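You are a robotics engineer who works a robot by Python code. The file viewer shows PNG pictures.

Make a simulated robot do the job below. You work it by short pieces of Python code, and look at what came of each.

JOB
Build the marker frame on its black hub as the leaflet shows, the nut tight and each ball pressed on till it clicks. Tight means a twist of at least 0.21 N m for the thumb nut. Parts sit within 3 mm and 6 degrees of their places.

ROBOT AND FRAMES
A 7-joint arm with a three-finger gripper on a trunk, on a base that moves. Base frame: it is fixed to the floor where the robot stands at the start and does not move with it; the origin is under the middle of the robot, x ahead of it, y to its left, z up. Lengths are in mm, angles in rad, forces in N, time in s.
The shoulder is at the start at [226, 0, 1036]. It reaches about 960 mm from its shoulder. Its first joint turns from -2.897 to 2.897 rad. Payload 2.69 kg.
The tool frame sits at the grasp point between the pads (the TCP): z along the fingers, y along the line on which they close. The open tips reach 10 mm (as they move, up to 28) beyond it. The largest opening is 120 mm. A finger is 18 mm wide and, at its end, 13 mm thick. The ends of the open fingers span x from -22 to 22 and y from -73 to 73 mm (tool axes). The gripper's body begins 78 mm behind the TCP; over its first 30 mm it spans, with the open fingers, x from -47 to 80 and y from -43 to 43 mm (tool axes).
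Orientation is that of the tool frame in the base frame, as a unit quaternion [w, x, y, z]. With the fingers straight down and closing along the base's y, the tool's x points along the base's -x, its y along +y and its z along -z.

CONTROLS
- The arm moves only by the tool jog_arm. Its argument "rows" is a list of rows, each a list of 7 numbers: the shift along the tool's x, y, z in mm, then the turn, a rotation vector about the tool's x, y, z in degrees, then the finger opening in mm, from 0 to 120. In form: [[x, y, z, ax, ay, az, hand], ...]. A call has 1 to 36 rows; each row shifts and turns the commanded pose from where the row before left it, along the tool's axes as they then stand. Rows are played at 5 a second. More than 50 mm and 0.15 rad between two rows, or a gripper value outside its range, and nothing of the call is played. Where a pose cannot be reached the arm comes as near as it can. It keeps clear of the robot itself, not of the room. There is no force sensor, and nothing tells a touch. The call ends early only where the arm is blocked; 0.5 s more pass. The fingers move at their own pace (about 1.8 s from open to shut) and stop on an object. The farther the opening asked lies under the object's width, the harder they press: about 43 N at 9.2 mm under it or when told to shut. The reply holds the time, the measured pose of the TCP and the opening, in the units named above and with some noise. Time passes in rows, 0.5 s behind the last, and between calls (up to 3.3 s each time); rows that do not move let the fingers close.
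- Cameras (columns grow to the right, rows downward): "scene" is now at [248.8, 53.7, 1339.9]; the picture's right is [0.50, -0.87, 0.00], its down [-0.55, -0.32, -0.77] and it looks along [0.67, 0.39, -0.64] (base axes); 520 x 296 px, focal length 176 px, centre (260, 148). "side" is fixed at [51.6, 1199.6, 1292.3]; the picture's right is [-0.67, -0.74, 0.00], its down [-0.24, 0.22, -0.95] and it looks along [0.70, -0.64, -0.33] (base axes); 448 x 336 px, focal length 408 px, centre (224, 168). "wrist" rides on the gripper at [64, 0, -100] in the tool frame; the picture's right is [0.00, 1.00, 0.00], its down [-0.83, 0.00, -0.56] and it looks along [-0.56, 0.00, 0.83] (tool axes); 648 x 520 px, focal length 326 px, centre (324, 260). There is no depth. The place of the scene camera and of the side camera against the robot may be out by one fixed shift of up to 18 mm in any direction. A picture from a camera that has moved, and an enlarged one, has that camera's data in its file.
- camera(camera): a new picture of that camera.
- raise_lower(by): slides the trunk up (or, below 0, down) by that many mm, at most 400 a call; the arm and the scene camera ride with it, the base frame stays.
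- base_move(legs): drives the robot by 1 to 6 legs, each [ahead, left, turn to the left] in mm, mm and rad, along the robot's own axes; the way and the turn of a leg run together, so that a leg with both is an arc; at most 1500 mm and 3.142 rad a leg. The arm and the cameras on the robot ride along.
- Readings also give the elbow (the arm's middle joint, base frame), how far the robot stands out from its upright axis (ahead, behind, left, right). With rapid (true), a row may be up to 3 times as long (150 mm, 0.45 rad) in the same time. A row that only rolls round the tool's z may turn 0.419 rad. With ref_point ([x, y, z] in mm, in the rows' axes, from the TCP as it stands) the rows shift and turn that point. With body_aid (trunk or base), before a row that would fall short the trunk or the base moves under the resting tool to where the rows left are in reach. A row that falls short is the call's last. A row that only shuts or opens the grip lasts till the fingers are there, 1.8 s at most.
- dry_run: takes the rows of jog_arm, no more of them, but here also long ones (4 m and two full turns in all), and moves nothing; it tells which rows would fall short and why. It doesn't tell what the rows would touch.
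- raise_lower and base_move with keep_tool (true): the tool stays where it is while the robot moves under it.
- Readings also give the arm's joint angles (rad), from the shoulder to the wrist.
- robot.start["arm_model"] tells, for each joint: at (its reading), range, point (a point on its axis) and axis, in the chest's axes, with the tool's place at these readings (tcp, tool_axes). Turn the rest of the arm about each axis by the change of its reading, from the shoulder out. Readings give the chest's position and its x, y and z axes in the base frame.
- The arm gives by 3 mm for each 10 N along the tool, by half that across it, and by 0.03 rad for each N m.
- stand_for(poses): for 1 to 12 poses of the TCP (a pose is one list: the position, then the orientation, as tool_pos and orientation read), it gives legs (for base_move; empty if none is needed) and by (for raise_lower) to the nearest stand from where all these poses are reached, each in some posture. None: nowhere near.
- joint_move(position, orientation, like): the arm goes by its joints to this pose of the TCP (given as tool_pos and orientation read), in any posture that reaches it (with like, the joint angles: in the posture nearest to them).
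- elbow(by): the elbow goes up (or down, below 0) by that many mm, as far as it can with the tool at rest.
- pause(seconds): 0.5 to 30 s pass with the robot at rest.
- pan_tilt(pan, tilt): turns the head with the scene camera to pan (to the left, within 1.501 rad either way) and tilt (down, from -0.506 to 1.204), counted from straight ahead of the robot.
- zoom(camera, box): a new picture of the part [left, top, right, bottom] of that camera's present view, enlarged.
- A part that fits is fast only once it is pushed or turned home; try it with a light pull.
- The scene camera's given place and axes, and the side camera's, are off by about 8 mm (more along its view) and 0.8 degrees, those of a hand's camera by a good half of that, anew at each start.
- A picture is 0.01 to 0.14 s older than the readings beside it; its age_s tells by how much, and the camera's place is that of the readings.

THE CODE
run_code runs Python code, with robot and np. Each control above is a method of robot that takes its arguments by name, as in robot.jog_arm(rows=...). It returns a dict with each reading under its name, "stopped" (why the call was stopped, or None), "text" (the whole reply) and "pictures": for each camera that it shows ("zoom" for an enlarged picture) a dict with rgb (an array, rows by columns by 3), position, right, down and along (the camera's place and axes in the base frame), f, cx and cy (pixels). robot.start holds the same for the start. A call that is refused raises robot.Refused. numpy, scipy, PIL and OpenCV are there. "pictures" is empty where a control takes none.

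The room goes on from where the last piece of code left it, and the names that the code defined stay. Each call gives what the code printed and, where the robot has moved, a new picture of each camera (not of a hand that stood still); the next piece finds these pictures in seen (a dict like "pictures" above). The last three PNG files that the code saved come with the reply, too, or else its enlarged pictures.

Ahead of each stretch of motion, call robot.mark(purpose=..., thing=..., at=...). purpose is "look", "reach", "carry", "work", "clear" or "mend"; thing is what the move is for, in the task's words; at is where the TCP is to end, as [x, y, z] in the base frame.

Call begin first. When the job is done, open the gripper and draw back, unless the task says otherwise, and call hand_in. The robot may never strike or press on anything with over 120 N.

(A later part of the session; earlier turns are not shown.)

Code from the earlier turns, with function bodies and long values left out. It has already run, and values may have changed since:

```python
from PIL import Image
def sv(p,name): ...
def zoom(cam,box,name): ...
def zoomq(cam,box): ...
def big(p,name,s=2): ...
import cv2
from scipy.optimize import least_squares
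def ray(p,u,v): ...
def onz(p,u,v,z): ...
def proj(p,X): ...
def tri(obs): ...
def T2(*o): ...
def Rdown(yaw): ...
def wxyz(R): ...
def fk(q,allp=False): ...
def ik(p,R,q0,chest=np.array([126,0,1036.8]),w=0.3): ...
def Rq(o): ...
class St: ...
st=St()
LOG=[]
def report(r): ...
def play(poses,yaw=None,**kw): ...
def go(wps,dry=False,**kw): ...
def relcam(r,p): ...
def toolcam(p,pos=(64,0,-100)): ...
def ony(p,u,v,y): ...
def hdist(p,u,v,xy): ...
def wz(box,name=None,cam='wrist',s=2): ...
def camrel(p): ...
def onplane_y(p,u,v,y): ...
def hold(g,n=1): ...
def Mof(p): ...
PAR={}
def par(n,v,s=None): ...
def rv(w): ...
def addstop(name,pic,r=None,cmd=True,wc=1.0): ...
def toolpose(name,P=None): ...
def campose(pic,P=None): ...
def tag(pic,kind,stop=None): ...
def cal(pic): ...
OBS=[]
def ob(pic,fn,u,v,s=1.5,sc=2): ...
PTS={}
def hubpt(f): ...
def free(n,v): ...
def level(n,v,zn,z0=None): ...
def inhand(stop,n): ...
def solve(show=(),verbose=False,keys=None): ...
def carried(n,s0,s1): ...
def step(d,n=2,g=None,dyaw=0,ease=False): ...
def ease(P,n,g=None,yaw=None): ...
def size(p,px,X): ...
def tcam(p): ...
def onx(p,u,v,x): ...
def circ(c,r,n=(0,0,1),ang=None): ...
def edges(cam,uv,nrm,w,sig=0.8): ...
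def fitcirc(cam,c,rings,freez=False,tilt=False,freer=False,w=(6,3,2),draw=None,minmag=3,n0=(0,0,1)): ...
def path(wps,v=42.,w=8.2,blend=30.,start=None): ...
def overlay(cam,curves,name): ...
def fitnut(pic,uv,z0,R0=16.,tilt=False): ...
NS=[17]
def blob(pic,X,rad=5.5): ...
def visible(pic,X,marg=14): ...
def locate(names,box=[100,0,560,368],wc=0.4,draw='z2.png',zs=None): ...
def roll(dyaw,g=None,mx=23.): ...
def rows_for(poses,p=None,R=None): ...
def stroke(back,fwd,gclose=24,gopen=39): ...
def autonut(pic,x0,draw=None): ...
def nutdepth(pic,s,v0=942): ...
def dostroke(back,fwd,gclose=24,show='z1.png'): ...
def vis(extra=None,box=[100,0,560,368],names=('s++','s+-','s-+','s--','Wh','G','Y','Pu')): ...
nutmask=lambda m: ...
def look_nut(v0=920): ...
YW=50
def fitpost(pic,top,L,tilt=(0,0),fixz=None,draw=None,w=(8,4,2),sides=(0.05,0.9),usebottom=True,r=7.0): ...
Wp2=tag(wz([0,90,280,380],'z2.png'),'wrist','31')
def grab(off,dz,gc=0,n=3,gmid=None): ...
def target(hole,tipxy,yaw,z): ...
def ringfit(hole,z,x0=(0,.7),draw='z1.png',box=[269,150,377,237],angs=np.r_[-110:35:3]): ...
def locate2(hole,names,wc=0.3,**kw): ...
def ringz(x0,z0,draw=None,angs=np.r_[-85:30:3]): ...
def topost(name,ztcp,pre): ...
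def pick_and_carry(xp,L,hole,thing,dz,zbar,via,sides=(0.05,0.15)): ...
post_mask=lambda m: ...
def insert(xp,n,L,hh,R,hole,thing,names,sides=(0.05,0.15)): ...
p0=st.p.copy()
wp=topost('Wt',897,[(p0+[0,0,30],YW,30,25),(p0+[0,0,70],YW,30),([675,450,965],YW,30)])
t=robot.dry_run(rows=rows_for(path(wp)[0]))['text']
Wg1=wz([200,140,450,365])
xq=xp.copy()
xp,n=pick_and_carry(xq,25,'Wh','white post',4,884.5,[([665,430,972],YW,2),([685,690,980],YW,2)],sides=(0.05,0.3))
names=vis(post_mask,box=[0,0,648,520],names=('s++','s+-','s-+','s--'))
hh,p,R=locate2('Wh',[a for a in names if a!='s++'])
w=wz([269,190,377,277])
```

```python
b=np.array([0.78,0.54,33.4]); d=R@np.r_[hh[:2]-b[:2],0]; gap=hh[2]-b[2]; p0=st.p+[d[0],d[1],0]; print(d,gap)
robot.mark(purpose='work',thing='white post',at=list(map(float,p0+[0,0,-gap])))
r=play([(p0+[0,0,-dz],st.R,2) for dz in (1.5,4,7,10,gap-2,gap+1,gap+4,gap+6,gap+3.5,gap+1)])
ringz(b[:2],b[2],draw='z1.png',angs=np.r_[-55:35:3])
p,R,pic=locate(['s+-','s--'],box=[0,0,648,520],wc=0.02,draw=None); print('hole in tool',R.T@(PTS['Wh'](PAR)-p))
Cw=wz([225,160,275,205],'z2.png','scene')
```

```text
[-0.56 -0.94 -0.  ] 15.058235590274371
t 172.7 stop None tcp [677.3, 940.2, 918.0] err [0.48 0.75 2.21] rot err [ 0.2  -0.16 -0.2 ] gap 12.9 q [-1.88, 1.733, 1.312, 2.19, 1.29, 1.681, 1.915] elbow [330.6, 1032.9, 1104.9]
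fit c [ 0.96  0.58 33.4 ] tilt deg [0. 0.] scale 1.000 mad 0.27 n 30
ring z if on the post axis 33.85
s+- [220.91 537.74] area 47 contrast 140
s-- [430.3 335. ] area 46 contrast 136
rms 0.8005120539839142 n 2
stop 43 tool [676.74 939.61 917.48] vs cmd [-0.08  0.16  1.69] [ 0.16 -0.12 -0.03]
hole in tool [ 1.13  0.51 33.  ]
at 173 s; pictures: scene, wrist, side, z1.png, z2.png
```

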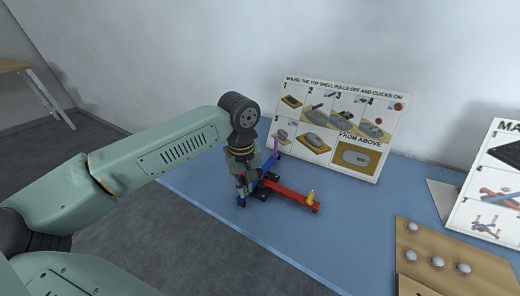

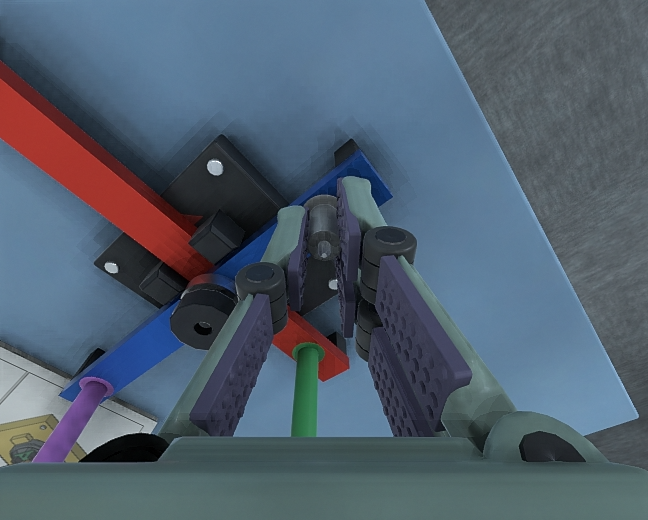

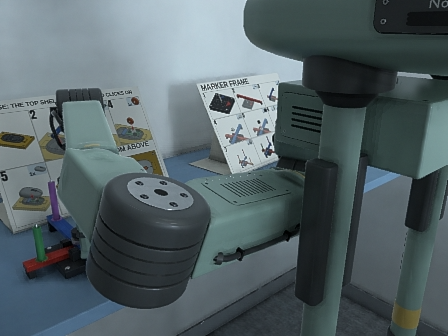

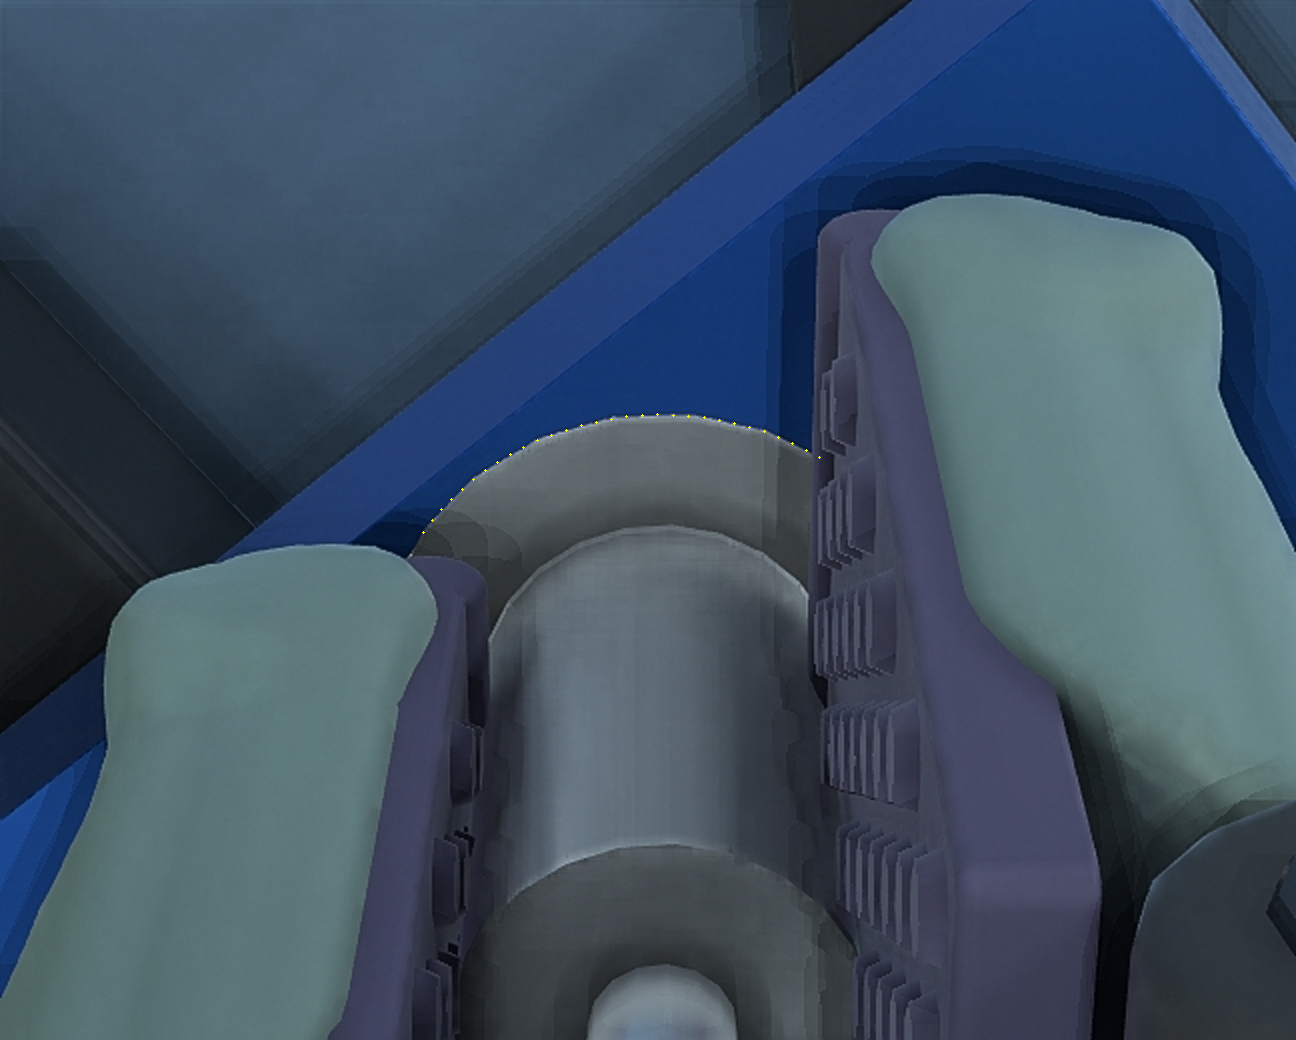

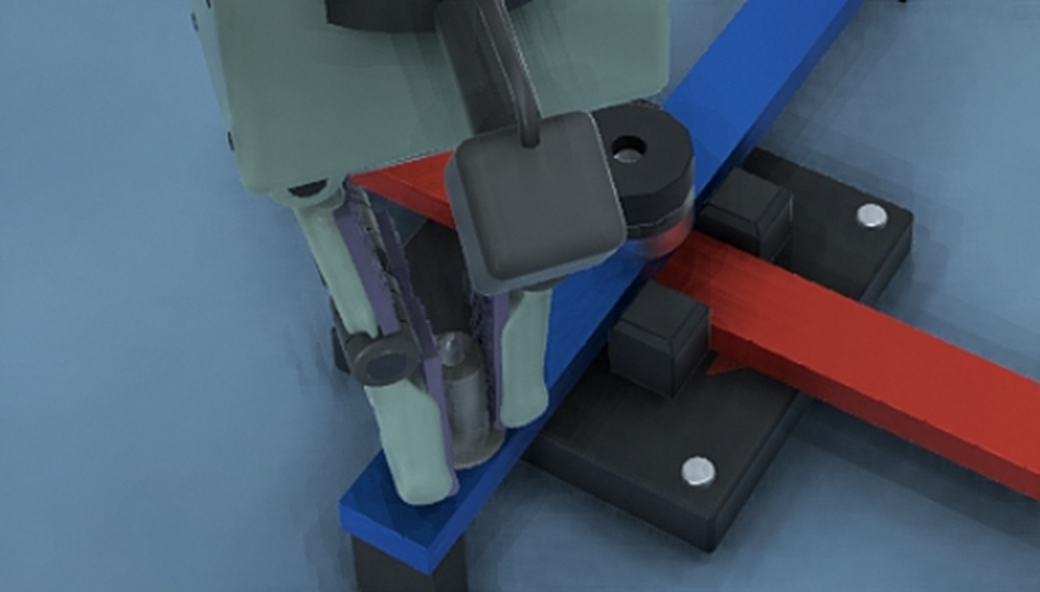

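```python
def toball(name,pre):
    X=PTS[name](PAR); o=Rdown(YW).apply([0,0.4,0]); x,y=X[0]-o[0],X[1]-o[1]
    return pre+[([x,y,945],YW,34),([x,y,908],YW,34,25),([x,y,887],YW,34,7)]
def fitball(pic,c,r=10.,fixz=True,angs=np.r_[125:236:4],draw=None,w=(14,6,3,2),freer=True,cam=None):
    cam=cam or tcam(pic); C=cam['position']; x=np.r_[c,r]; idx=[0,1]+([] if fixz else [2])+([3] if freer else [])
    def model(x,da=0):
        v=x[:3]-C; D=np.linalg.norm(v); u=v/D; return proj(cam,circ(C+u*(D-x[3]**2/D),x[3]*np.sqrt(1-(x[3]/D)**2),u,angs+da))
    for ww in w:
        uv=model(x); t=model(x,.5)-uv; t/=np.linalg.norm(t,axis=1)[:,None]; nr=np.stack([t[:,1],-t[:,0]],1); e,m=edges(cam,uv,nr,ww); ok=m>3
        def f(y):
            z=x.copy(); z[idx]=y; return ((model(z)-e)*nr).sum(1)[ok]
        s=least_squares(f,x[idx],loss='cauchy',f_scale=.5); x[idx]=s.x
    print('ball',x,'mad %.2f'%np.median(np.abs(s.fun)),ok.sum())
    if draw:
        im=cv2.resize(np.ascontiguousarray(cam['rgb']).astype(np.uint8),None,fx=2,fy=2,interpolation=cv2.INTER_CUBIC)
        for q in model(x): cv2.circle(im,(int(q[0]*2),int(q[1]*2)),1,(255,255,0),-1)
        Image.fromarray(im).save(draw)
    return x
p0=st.p.copy(); robot.mark(purpose='clear',thing='white post',at=list(map(float,p0+[0,0,55])))
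r=play(hold(28))
wp=toball('B2',[(p0+[0,0,25],YW,30,25),(p0+[0,0,58],YW,30),([692,690,972],YW,34)])
t=robot.dry_run(rows=rows_for(path(wp)[0]))['text']; assert 'every row' in t,t
robot.mark(purpose='reach',thing='ball',at=[735,510,884])
r=go(wp)
Wb1=wz([269,185,377,272]); xb=fitball(Wb1,[0,0,24],angs=np.r_[55:306:4],draw='z1.png',w=(25,8,3,2))
Dp=wz([10,170,190,285],'z2.png','side'); Wb2=wz([0,0,648,520])
```

```text
t 173.5 stop None tcp [677.2, 940.2, 918.0] err [0.38 0.75 2.21] rot err [ 0.2  -0.16 -0.2 ] gap 27.5 q [-1.88, 1.733, 1.312, 2.19, 1.29, 1.681, 1.915] elbow [330.6, 1032.9, 1104.9]
t 177.7 stop None tcp [734.3, 511.8, 889.7] err [-0.83  1.53  2.7 ] rot err [-0.26  0.01 -0.05] gap 32.9 q [-0.681, 1.852, 1.449, 2.215, 1.274, 1.497, 0.719] elbow [694.8, 869.7, 1139.2]
ball [ 0.68 -0.48 24.   10.35] mad 0.20 63
at 178 s; pictures: scene, wrist, side, z1.png, z2.png
```

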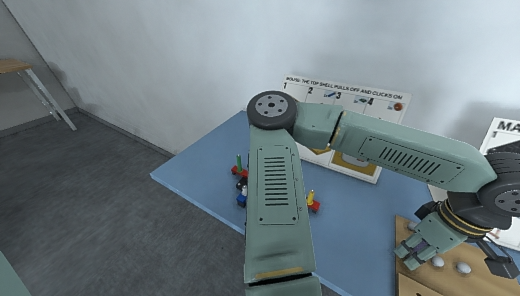

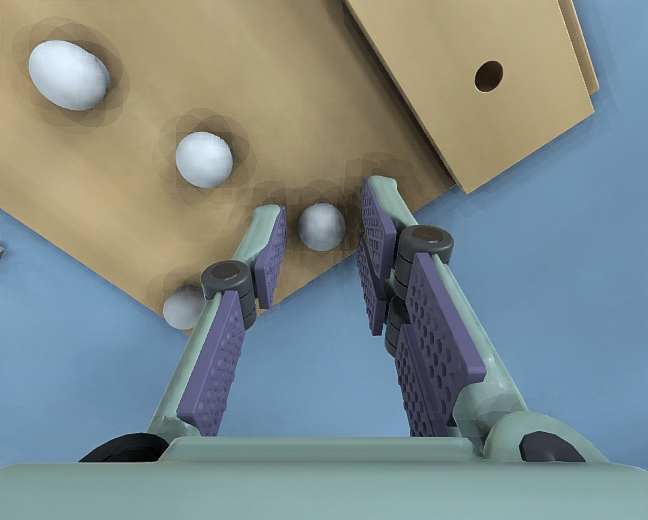

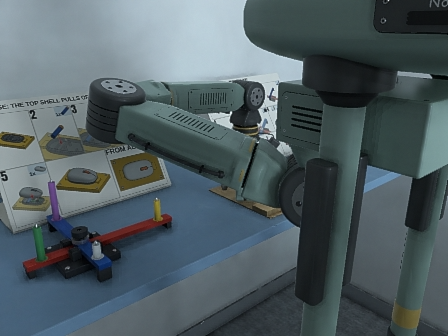

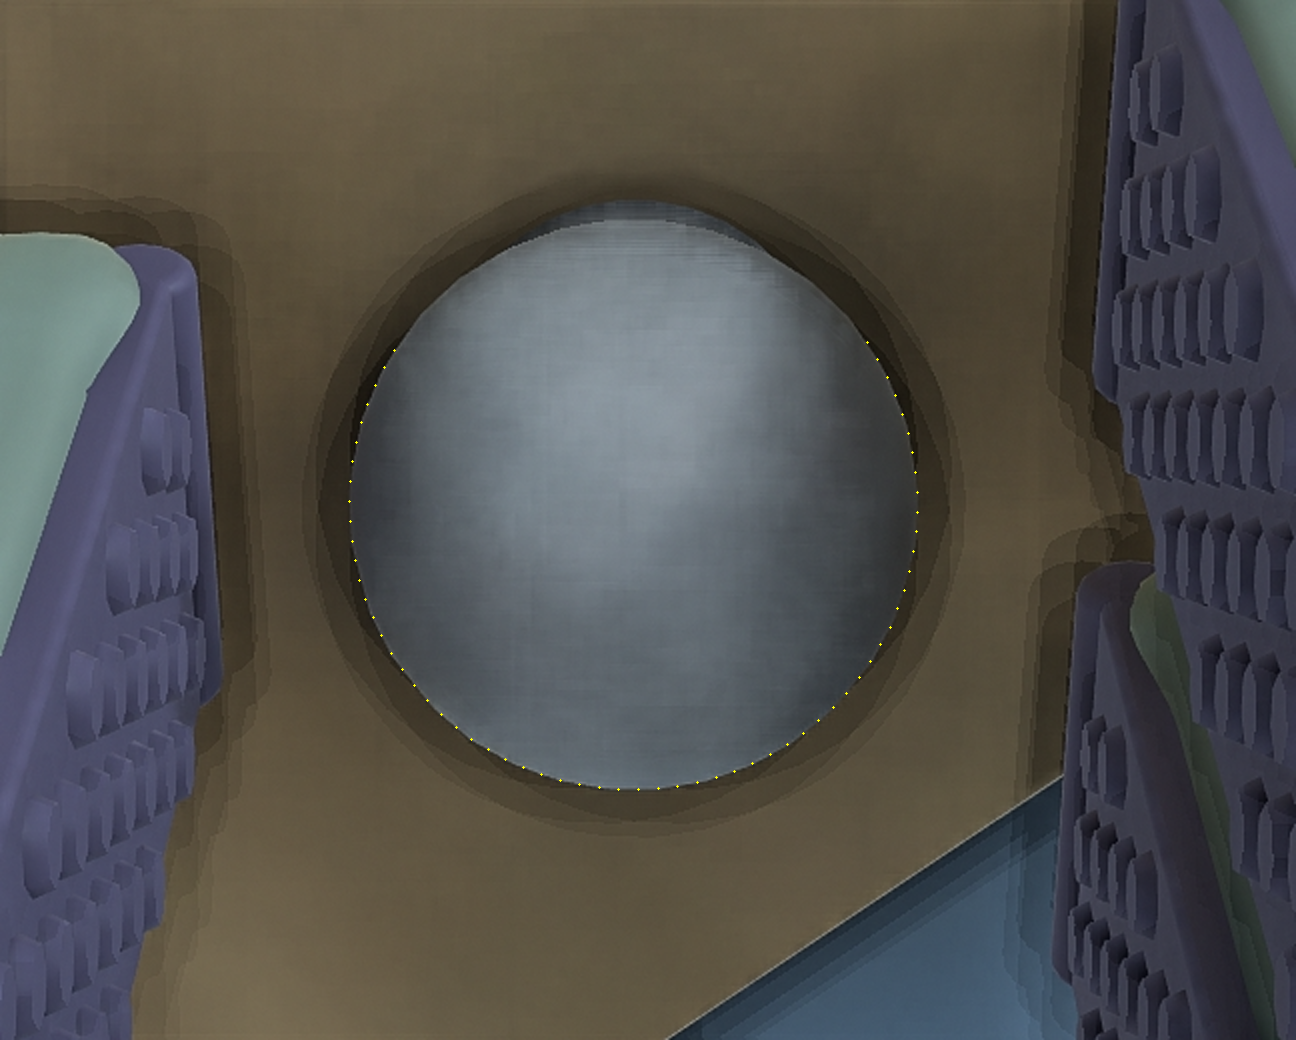

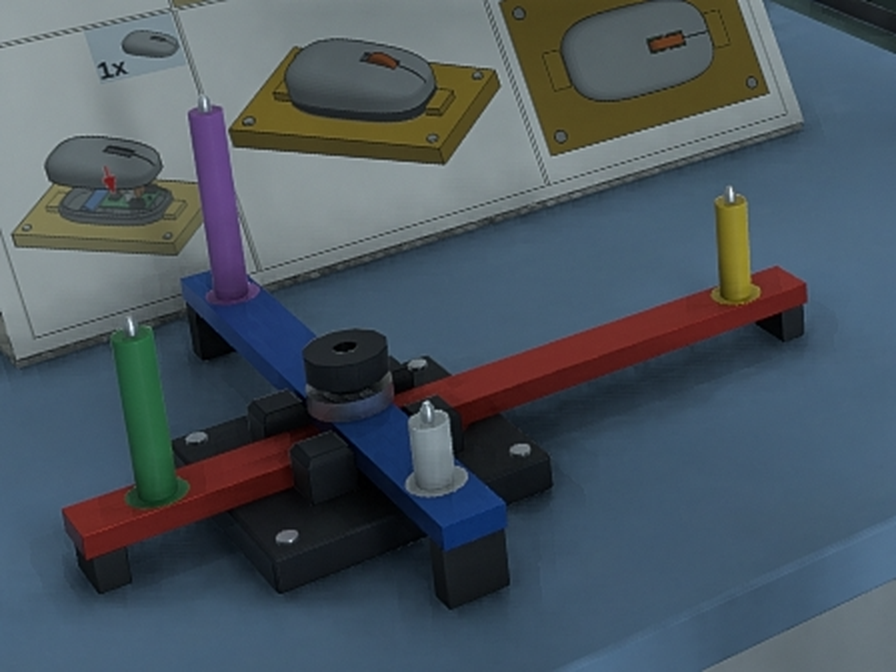

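```python
NS[0]+=1; nm=str(NS[0]); addstop(nm,Wb2,st.last,wc=0.3); tag(Wb2,'wrist',nm); tag(Wb1,'wrist',nm)
PTS['Ph']=lambda P:np.r_[P['Pt'][:2],P['zblk']]
x=fitcirc(cal(Wb2),PTS['Ph'](PAR),[(4.5,0,None)],freer=True,w=(6,3,2)); ob(Wb2,'Ph',*(2*proj(cal(Wb2),x[:3])),1.5)
for n_ in('B3','B4'):
    xx=fitball(Wb2,PTS[n_](PAR),10.35,cam=cal(Wb2),angs=np.arange(0,360,5),w=(6,3,2)); ob(Wb2,n_,*(2*proj(cal(Wb2),xx[:3])),1.5)
ob(Wb1,'B2',*(2*proj(tcam(Wb1),xb[:3])),3); ob(Wb2,'blk3',466.5,194,.7,1)
solve(['wrist','zball','zblk','ztray','B1','B2','B3','B4','Pt'],keys=['stop_'+nm,'stop_31','stop_13','stop_16','zball','B1','B2','B3','B4','Pt','Gt','blk3','tr1'])
p,R=toolpose(nm); c=R.T@(PTS['B2'](PAR)-p); print(p-st.p,c)
xb=fitball(Wb1,c,10.35,angs=np.r_[55:306:4],w=(6,3,2))
print('skirt near edge z',onx(tcam(Wb1),632/2,200/2,xb[0]+7)[2],'tray z in tool',(R.T@(np.r_[PTS['B2'](PAR)[:2],PAR['ztray']]-p))[2])
```

```text
fit c [653.1  502.93 864.57] tilt deg [0. 0.] scale 1.027 mad 0.06 n 90
ball [750.42 458.94 864.42  10.4 ] mad 0.16 72
ball [763.41 410.9  864.42  10.38] mad 0.13 72
rms 6.978049157609888 n 295
  res wrist 31 B3 [111.48  54.66]
  res wrist 31 B2 [104.61  47.58]
wrist [ 3.8   0.35 -2.74  0.15  0.06 -0.04] +- None
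zball [864.42] +- [0.15]
zblk [864.57] +- None
ztray [852.37] +- None
B1 [820.31 502.03] +- [0.33 0.32]
B2 [734.84 510.37] +- [0.22 0.21]
B3 [751.06 458.22] +- [0.27 0.23]
B4 [763.9  410.48] +- [0.24 0.22]
Pt [653.28 503.   950.08] +- [0.26 0.25 0.33]
[-0.66  0.56  2.66] [ 0.07 -0.54 25.24]
ball [ 0.02 -0.49 25.24 10.45] mad 0.19 63
skirt near edge z 37.11508339601434 tray z in tool 37.28718089659139
at 178 s; pictures: none, as the robot has not moved
```

```python
OBS[:]=[o for o in OBS if not(o[0]['stop']=='31' and o[5] in('B2','B3'))]; ob(Wp2,'B4',157,396,3); ob(Wp2,'B3',501,565,3)
r=grab((0.0,-0.7),5.5,9,n=2,gmid=28)
Wb3=wz([269,185,377,272]); xb=fitball(Wb3,[0,0.4,19.7],10.42,angs=np.r_[130:231:4,-50:-29:4,30:51:4],draw='z1.png',w=(12,5,2))
print('skirt near edge', 'see picture')
```

```text
t 179.6 stop None tcp [736.5, 510.8, 883.7] err [0.84 0.98 2.2 ] rot err [-0.15  0.06 -0.05] gap 19.7 q [-0.677, 1.845, 1.464, 2.215, 1.288, 1.489, 0.717] elbow [697.9, 869.0, 1139.6]
ball [ 0.14  0.41 19.7  10.51] mad 0.25 38
skirt near edge see picture
at 180 s; pictures: scene, wrist, side, z1.png
```

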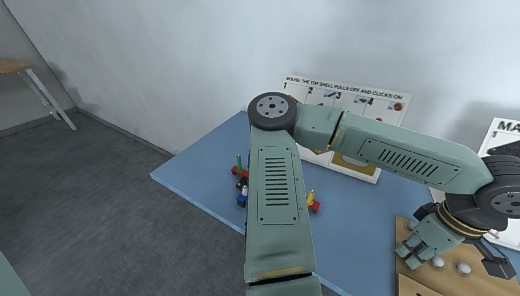

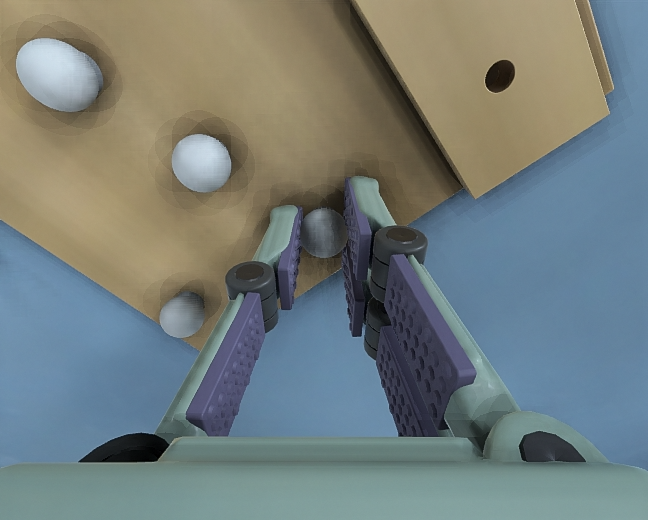

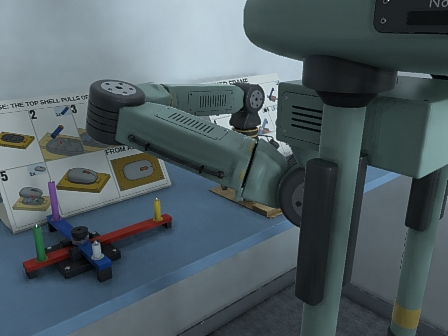

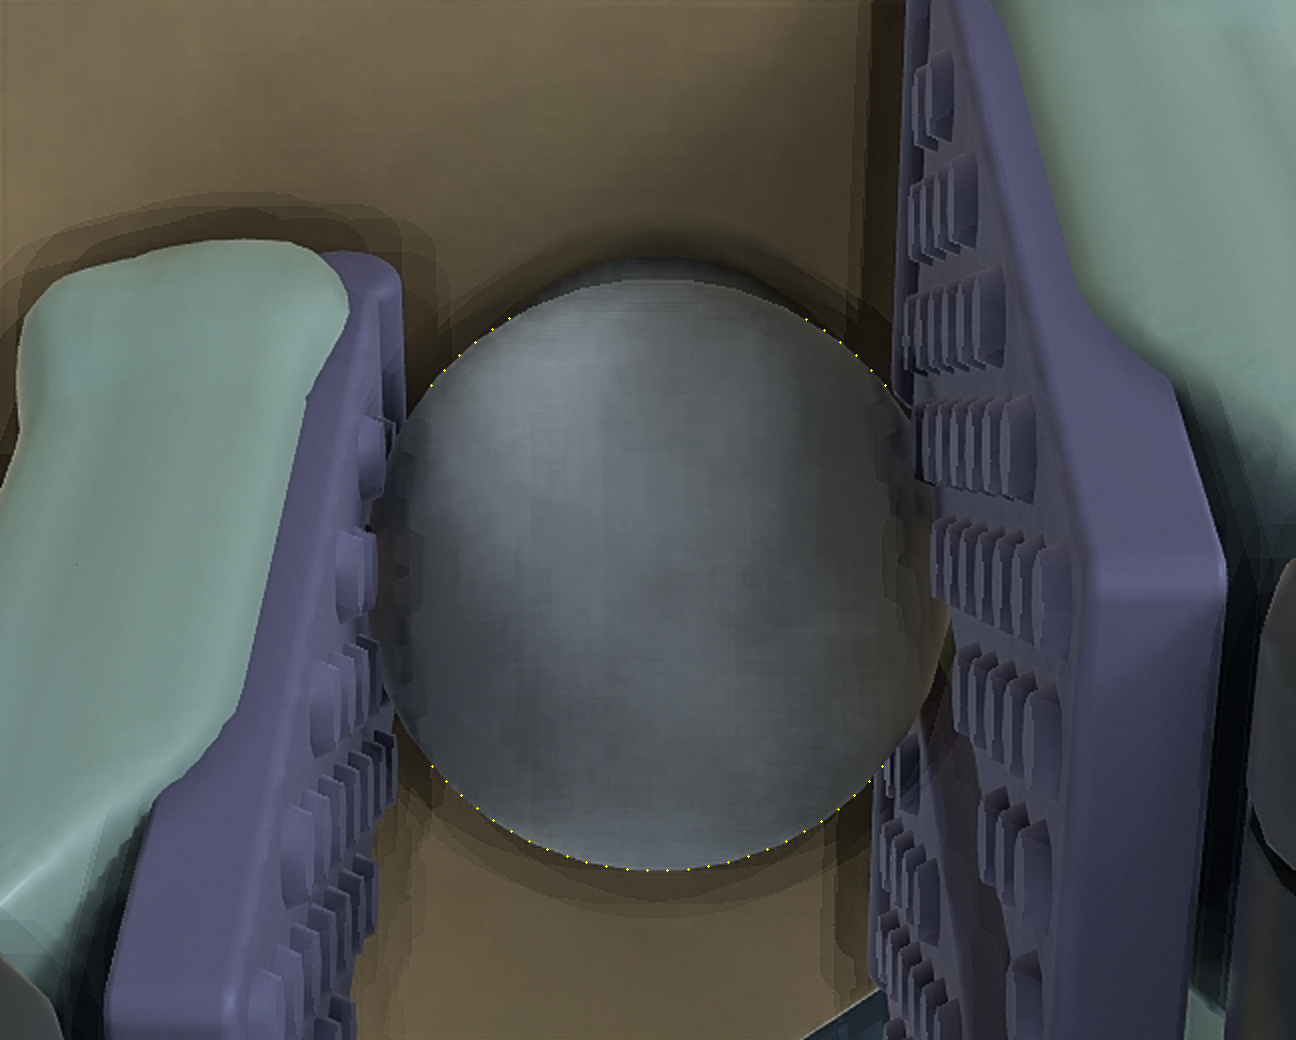

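```python
BANG=np.r_[130:231:4,-50:-29:4,30:51:4]
def carryball(xb,hole,L,via):
    X=PTS[hole](PAR); T=target(hole,xb[:2],YW,X[2]+L+7.5+xb[2]+12+3.5); p0=st.p.copy()
    wp=[(p0+[0,0,25],YW,9,18)]+via+[([T[0],T[1],T[2]+32],YW,9),([T[0],T[1],T[2]+14],YW,9,18),(T,YW,9,5)]
    t=robot.dry_run(rows=rows_for(path(wp)[0]))['text']; assert 'every row' in t,t
    robot.mark(purpose='carry',thing='ball',at=list(map(float,T))); return go(wp)
xb[0]=0.4; xb[2]=19.1
r=carryball(xb,'Pu',85,[([750,540,960],YW,9),([850,860,1042],YW,9)])
Wb4=wz([259,135,389,265],'z1.png'); xb=fitball(Wb4,xb[:3],10.45,angs=BANG,w=(8,4,2))
Dp=wz([20,140,95,200],'z2.png','side'); Cp=wz([250,95,305,165],'z3.png','scene')
```

```text
t 183.7 stop None tcp [877.6, 938.0, 1015.5] err [1.28 0.04 3.92] rot err [-0.15  0.06 -0.05] gap 19.7 q [-1.279, 1.847, 1.314, 1.482, 1.307, 1.841, 1.984] elbow [539.6, 1002.9, 1143.2]
ball [ 0.43  0.42 19.1  10.44] mad 0.12 38
at 184 s; pictures: scene, wrist, side, z1.png, z2.png, z3.png
```

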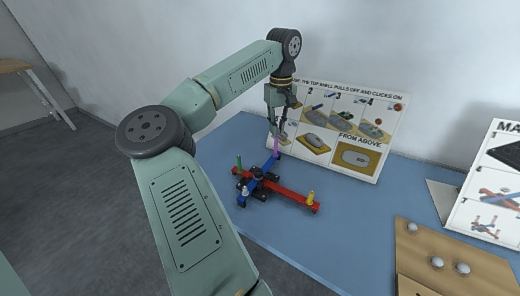

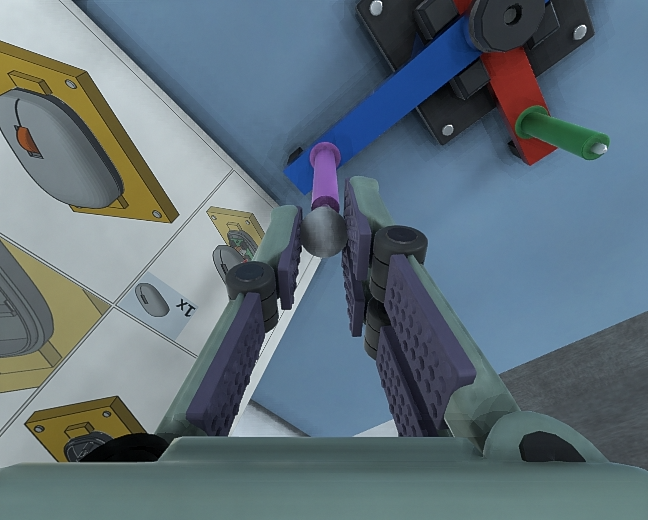

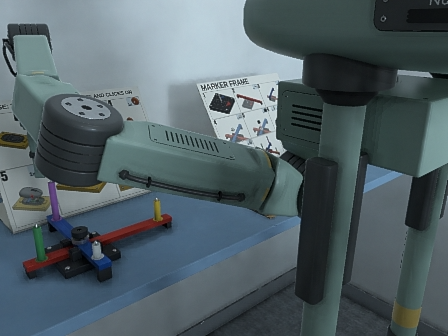

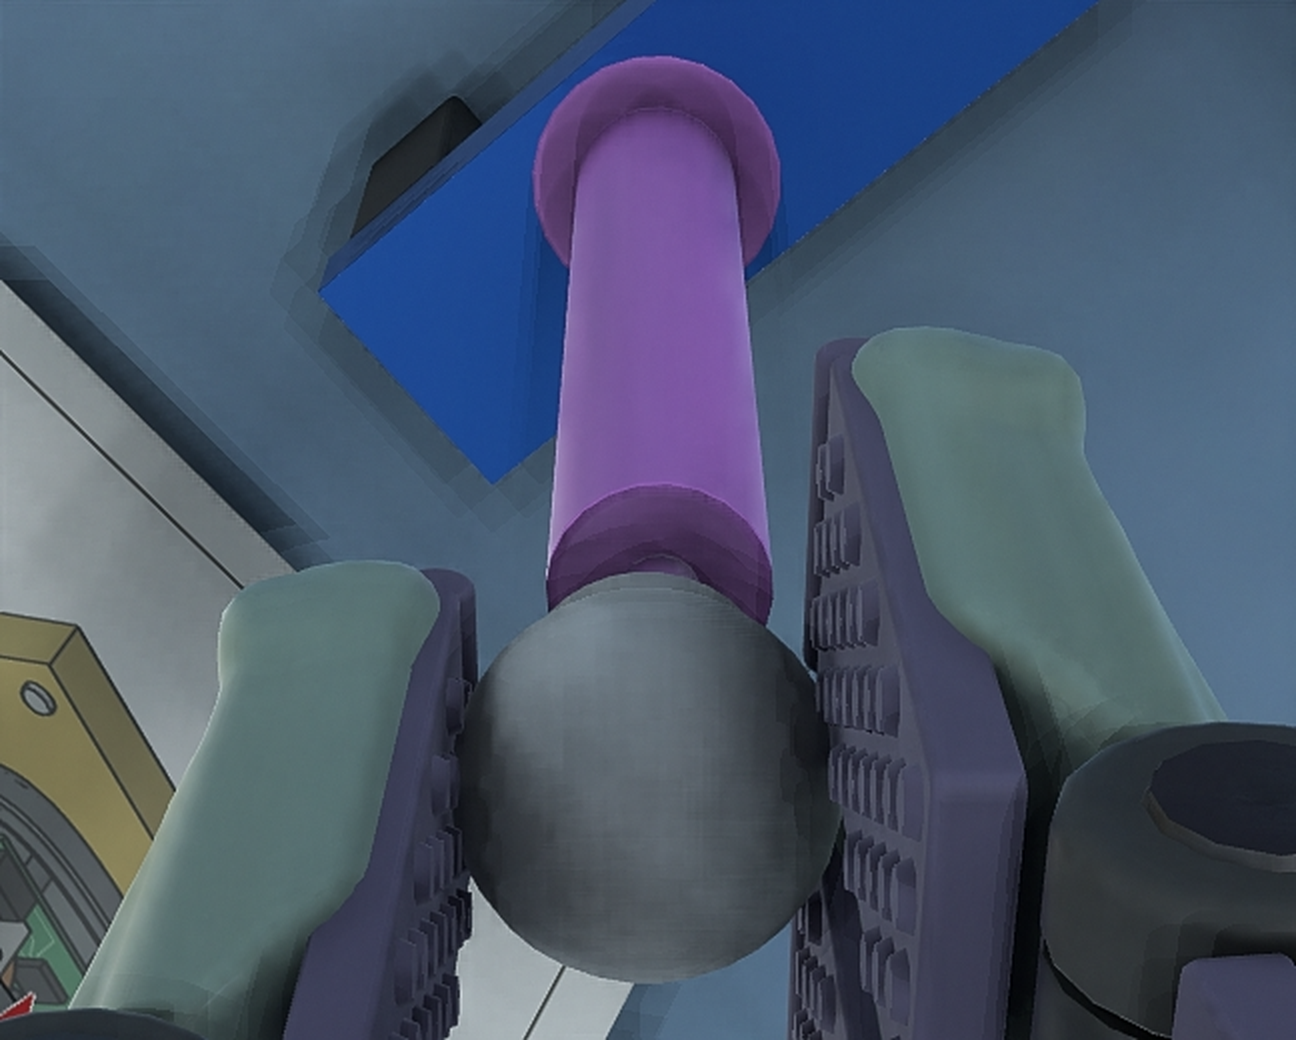

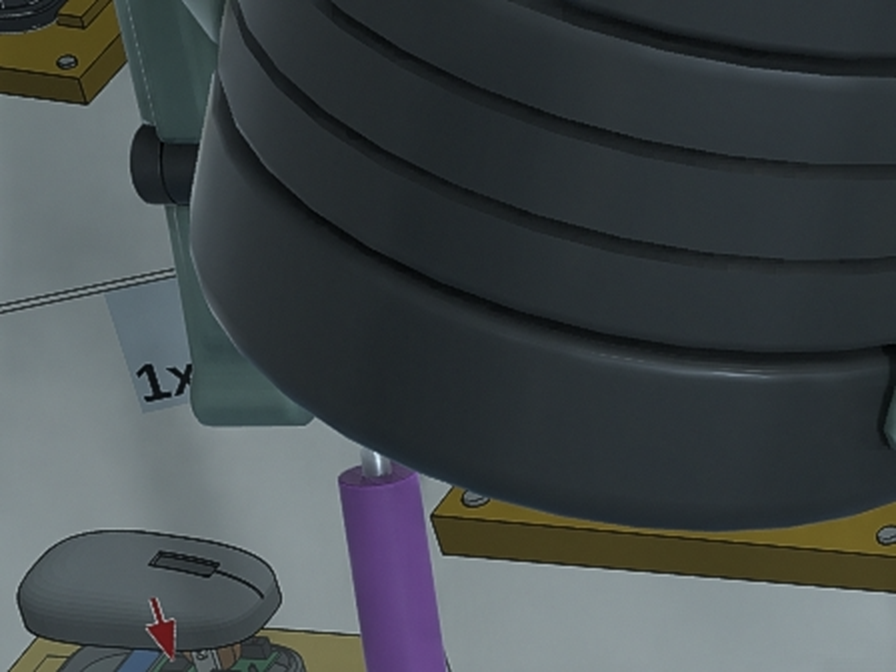

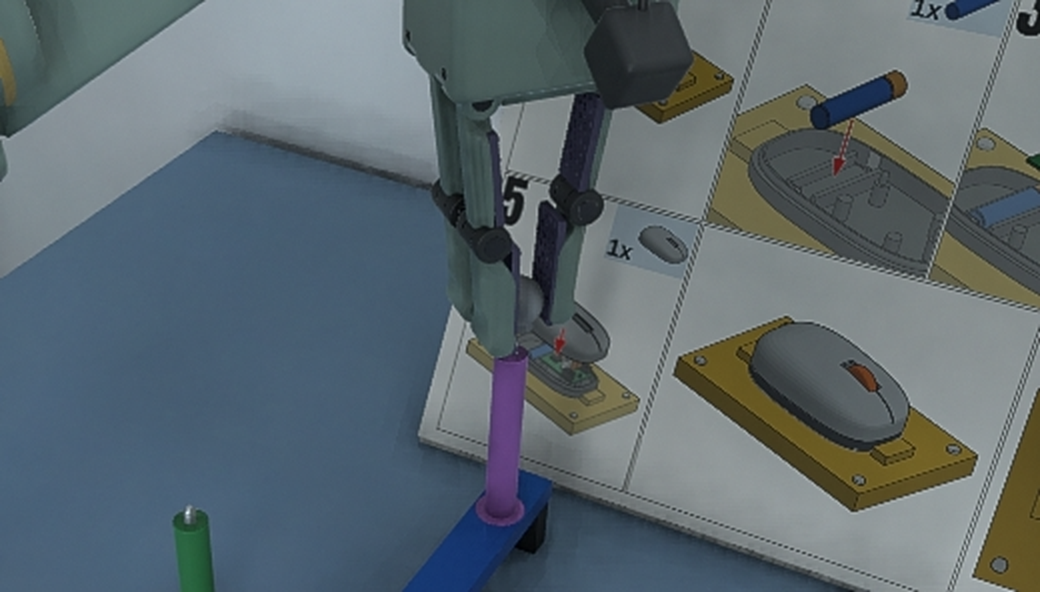

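```python
def posttop(hole,L,names,wc=0.3,ringangs=np.r_[-110:111:4],box=[259,135,389,265]):
    p,R,pic=locate(names,box=[0,0,648,520],wc=wc,draw=None); nm=str(NS[0]); w=tag(zoomq('wrist',box),'wrist',nm)
    h=R.T@(PTS[hole](PAR)-p); x=fitcirc(tcam(w),h,[(11.0,0,ringangs)],w=(12,5,2)); ob(w,hole,*(2*proj(tcam(w),x[:3])),3)
    keep=list(OBS); OBS[:]=[o for o in OBS if o[0]['stop']==nm and o[0]['kind']=='wrist']; solve(keys=['stop_'+nm]); OBS[:]=keep
    p,R=toolpose(nm); t=R.T@(PTS[hole](PAR)+[0,0,L]-p); print('vs cmd',p-st.p,'top by model',t)
    x=fitcirc(tcam(w),t+[0,0,0.15],[(6.9,0,np.r_[-85:86:4])],w=(10,4,2),draw='z1.png'); return x[:3]-[0,0,.15],p,R
tp,p,R=posttop('Pu',85,['s++','s+-','s-+'])
```

```text
s++ [895.92 260.38] area 49 contrast 111
s+- [752.59  15.  ] area 54 contrast 159
s-+ [1160.91   64.2 ] area 50 contrast 151
rms 0.2573739024949838 n 3
stop 45 tool [ 876.79  937.75 1013.58] vs cmd [ 0.47 -0.21  2.  ] [-0.17  0.08  0.11]
fit c [  0.11   1.31 129.1 ] tilt deg [0. 0.] scale 1.000 mad 0.17 n 56
rms 0.32846115306088786 n 4
vs cmd [ 0.59 -0.34  2.13] top by model [ 0.37  1.11 44.23]
fit c [ 0.1   1.22 44.38] tilt deg [0. 0.] scale 1.000 mad 0.18 n 43
at 184 s; pictures: z1.png
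```

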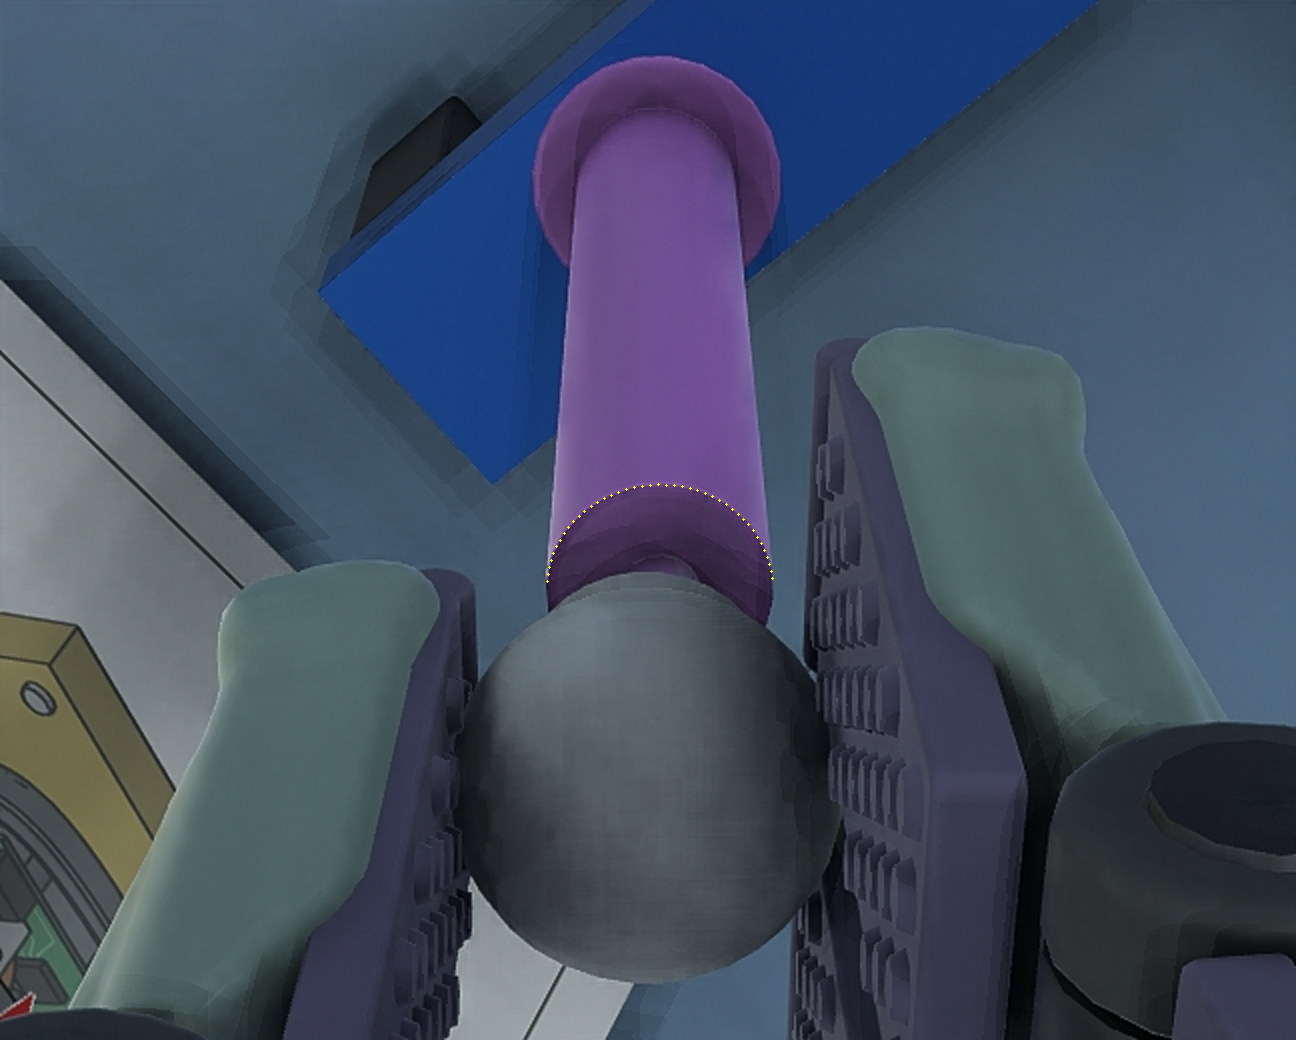

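```python
w=wz([259,135,389,265],'z1.png')
s_=wz([10,130,190,285],'z2.png','side')
c_=wz([222,110,327,215],'z3.png','scene')
```

```text
at 184 s; pictures: z1.png, z2.png, z3.png
```

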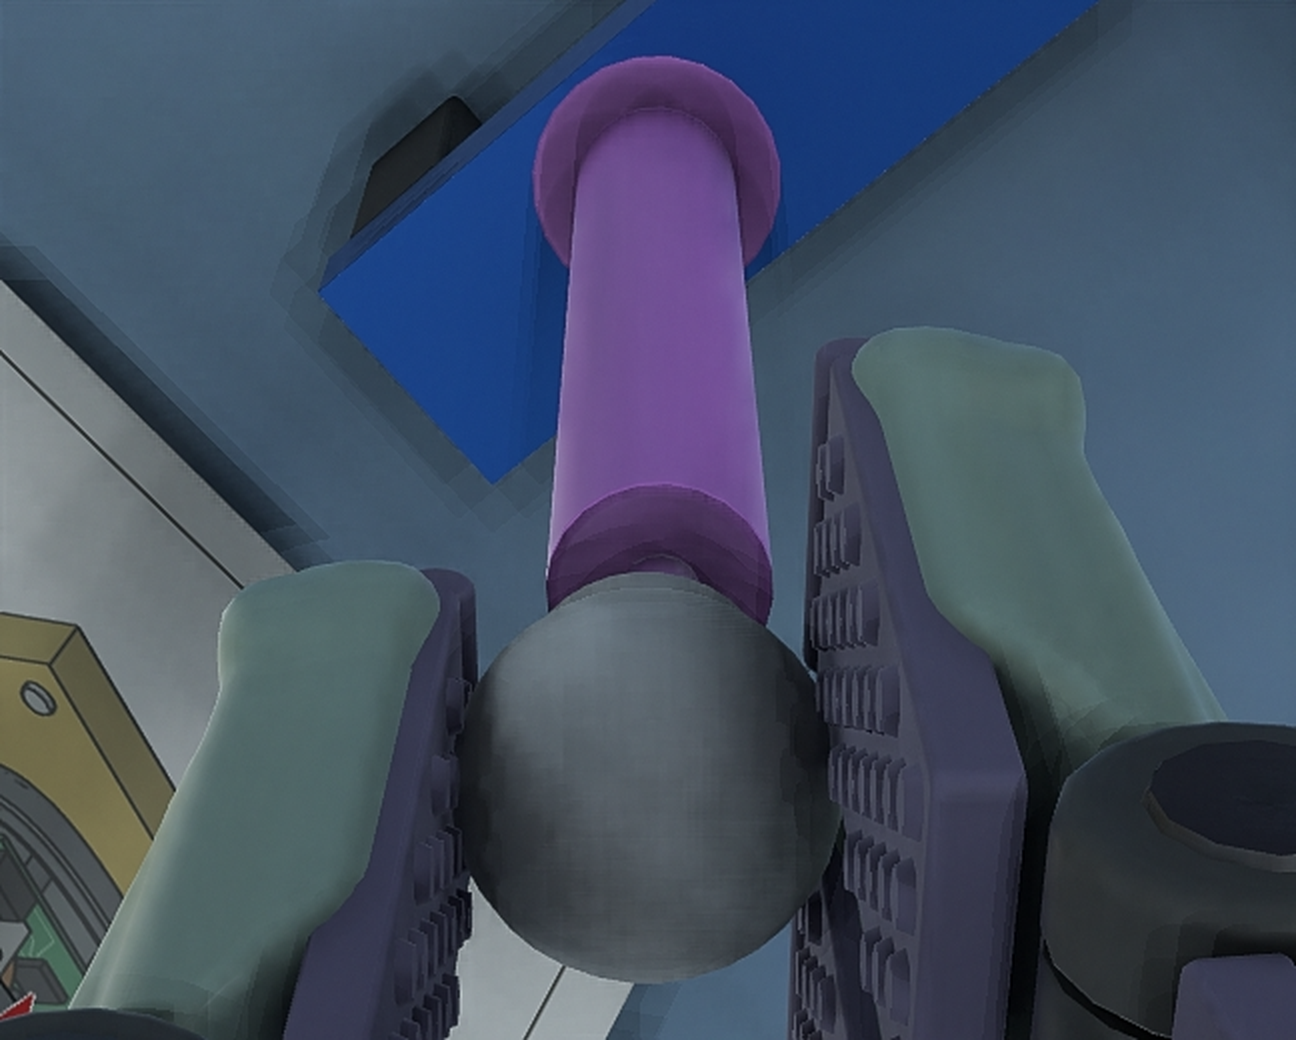

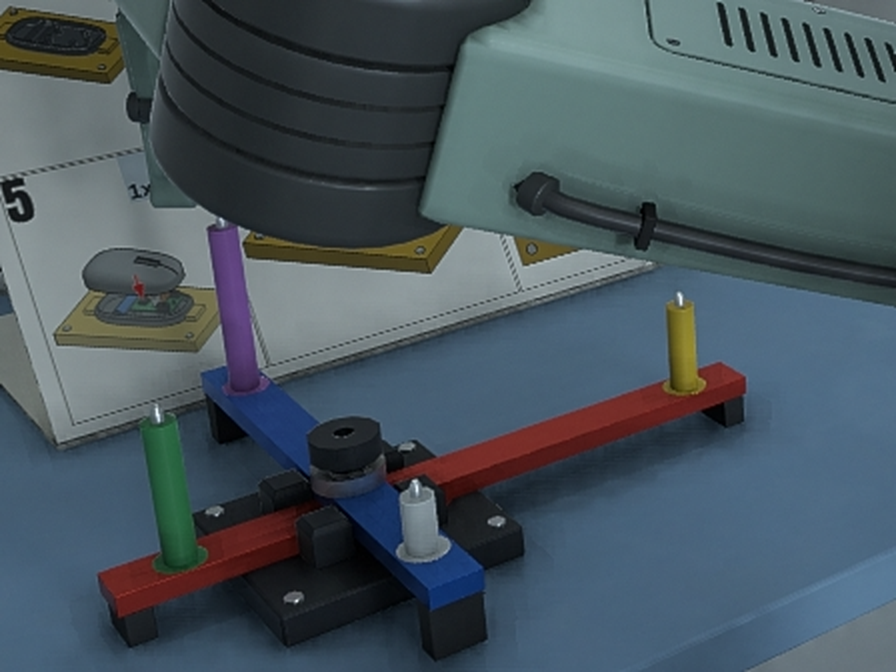

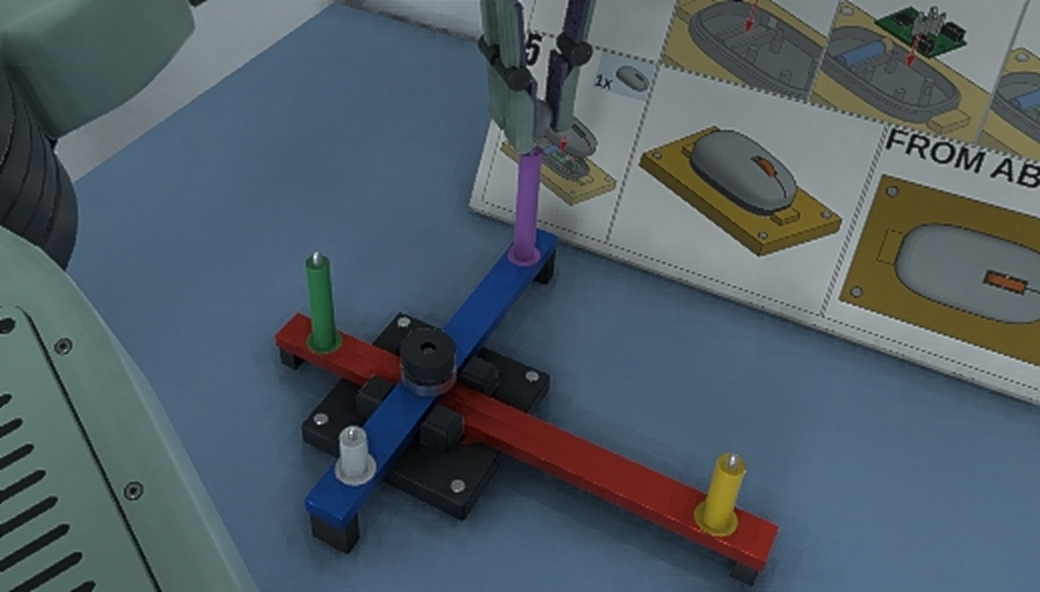

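```python
d=R@np.r_[(tp[:2]-xb[:2])*0.9,0]; gap=tp[2]-(xb[2]+12); print(d,gap)
P0=st.p+[d[0],d[1],0]; ZC=st.p[2]-gap
robot.mark(purpose='work',thing='ball',at=[float(P0[0]),float(P0[1]),float(ZC-8)])
zs=[st.p[2]-2,st.p[2]-4.5,st.p[2]-7,st.p[2]-9.5,st.p[2]-12,ZC-1]
r=play([(np.array([P0[0],P0[1],z]),st.R,9) for z in zs])
w=wz([259,135,389,265],'z1.png'); x2=fitball(w,xb[:3],10.45,angs=BANG)
p,R,pic=locate(['s++','s+-','s-+'],box=[0,0,648,520],wc=0.05,draw=None)
c_=wz([255,105,300,150],'z3.png','scene')
```

```text
[-0.36  0.68 -0.  ] 13.127193902518052
t 185.1 stop None tcp [876.1, 937.7, 1001.4] err [ 0.15 -0.94  3.95] rot err [-0.1  -0.05 -0.05] gap 19.7 q [-1.29, 1.827, 1.326, 1.506, 1.321, 1.822, 1.979] elbow [534.3, 1005.6, 1138.4]
ball [ 0.42  0.42 19.1  10.44] mad 0.18 38
s++ [904.8  267.84] area 50 contrast 111
s+- [754.38  12.05] area 50 contrast 116
s-+ [1186.33   61.58] area 50 contrast 159
rms 0.6169964082525394 n 3
stop 46 tool [ 875.42  938.13 1001.18] vs cmd [-0.53 -0.51  3.73] [-0.13 -0.13  0.01]
at 185 s; pictures: scene, wrist, side, z1.png, z3.png
```

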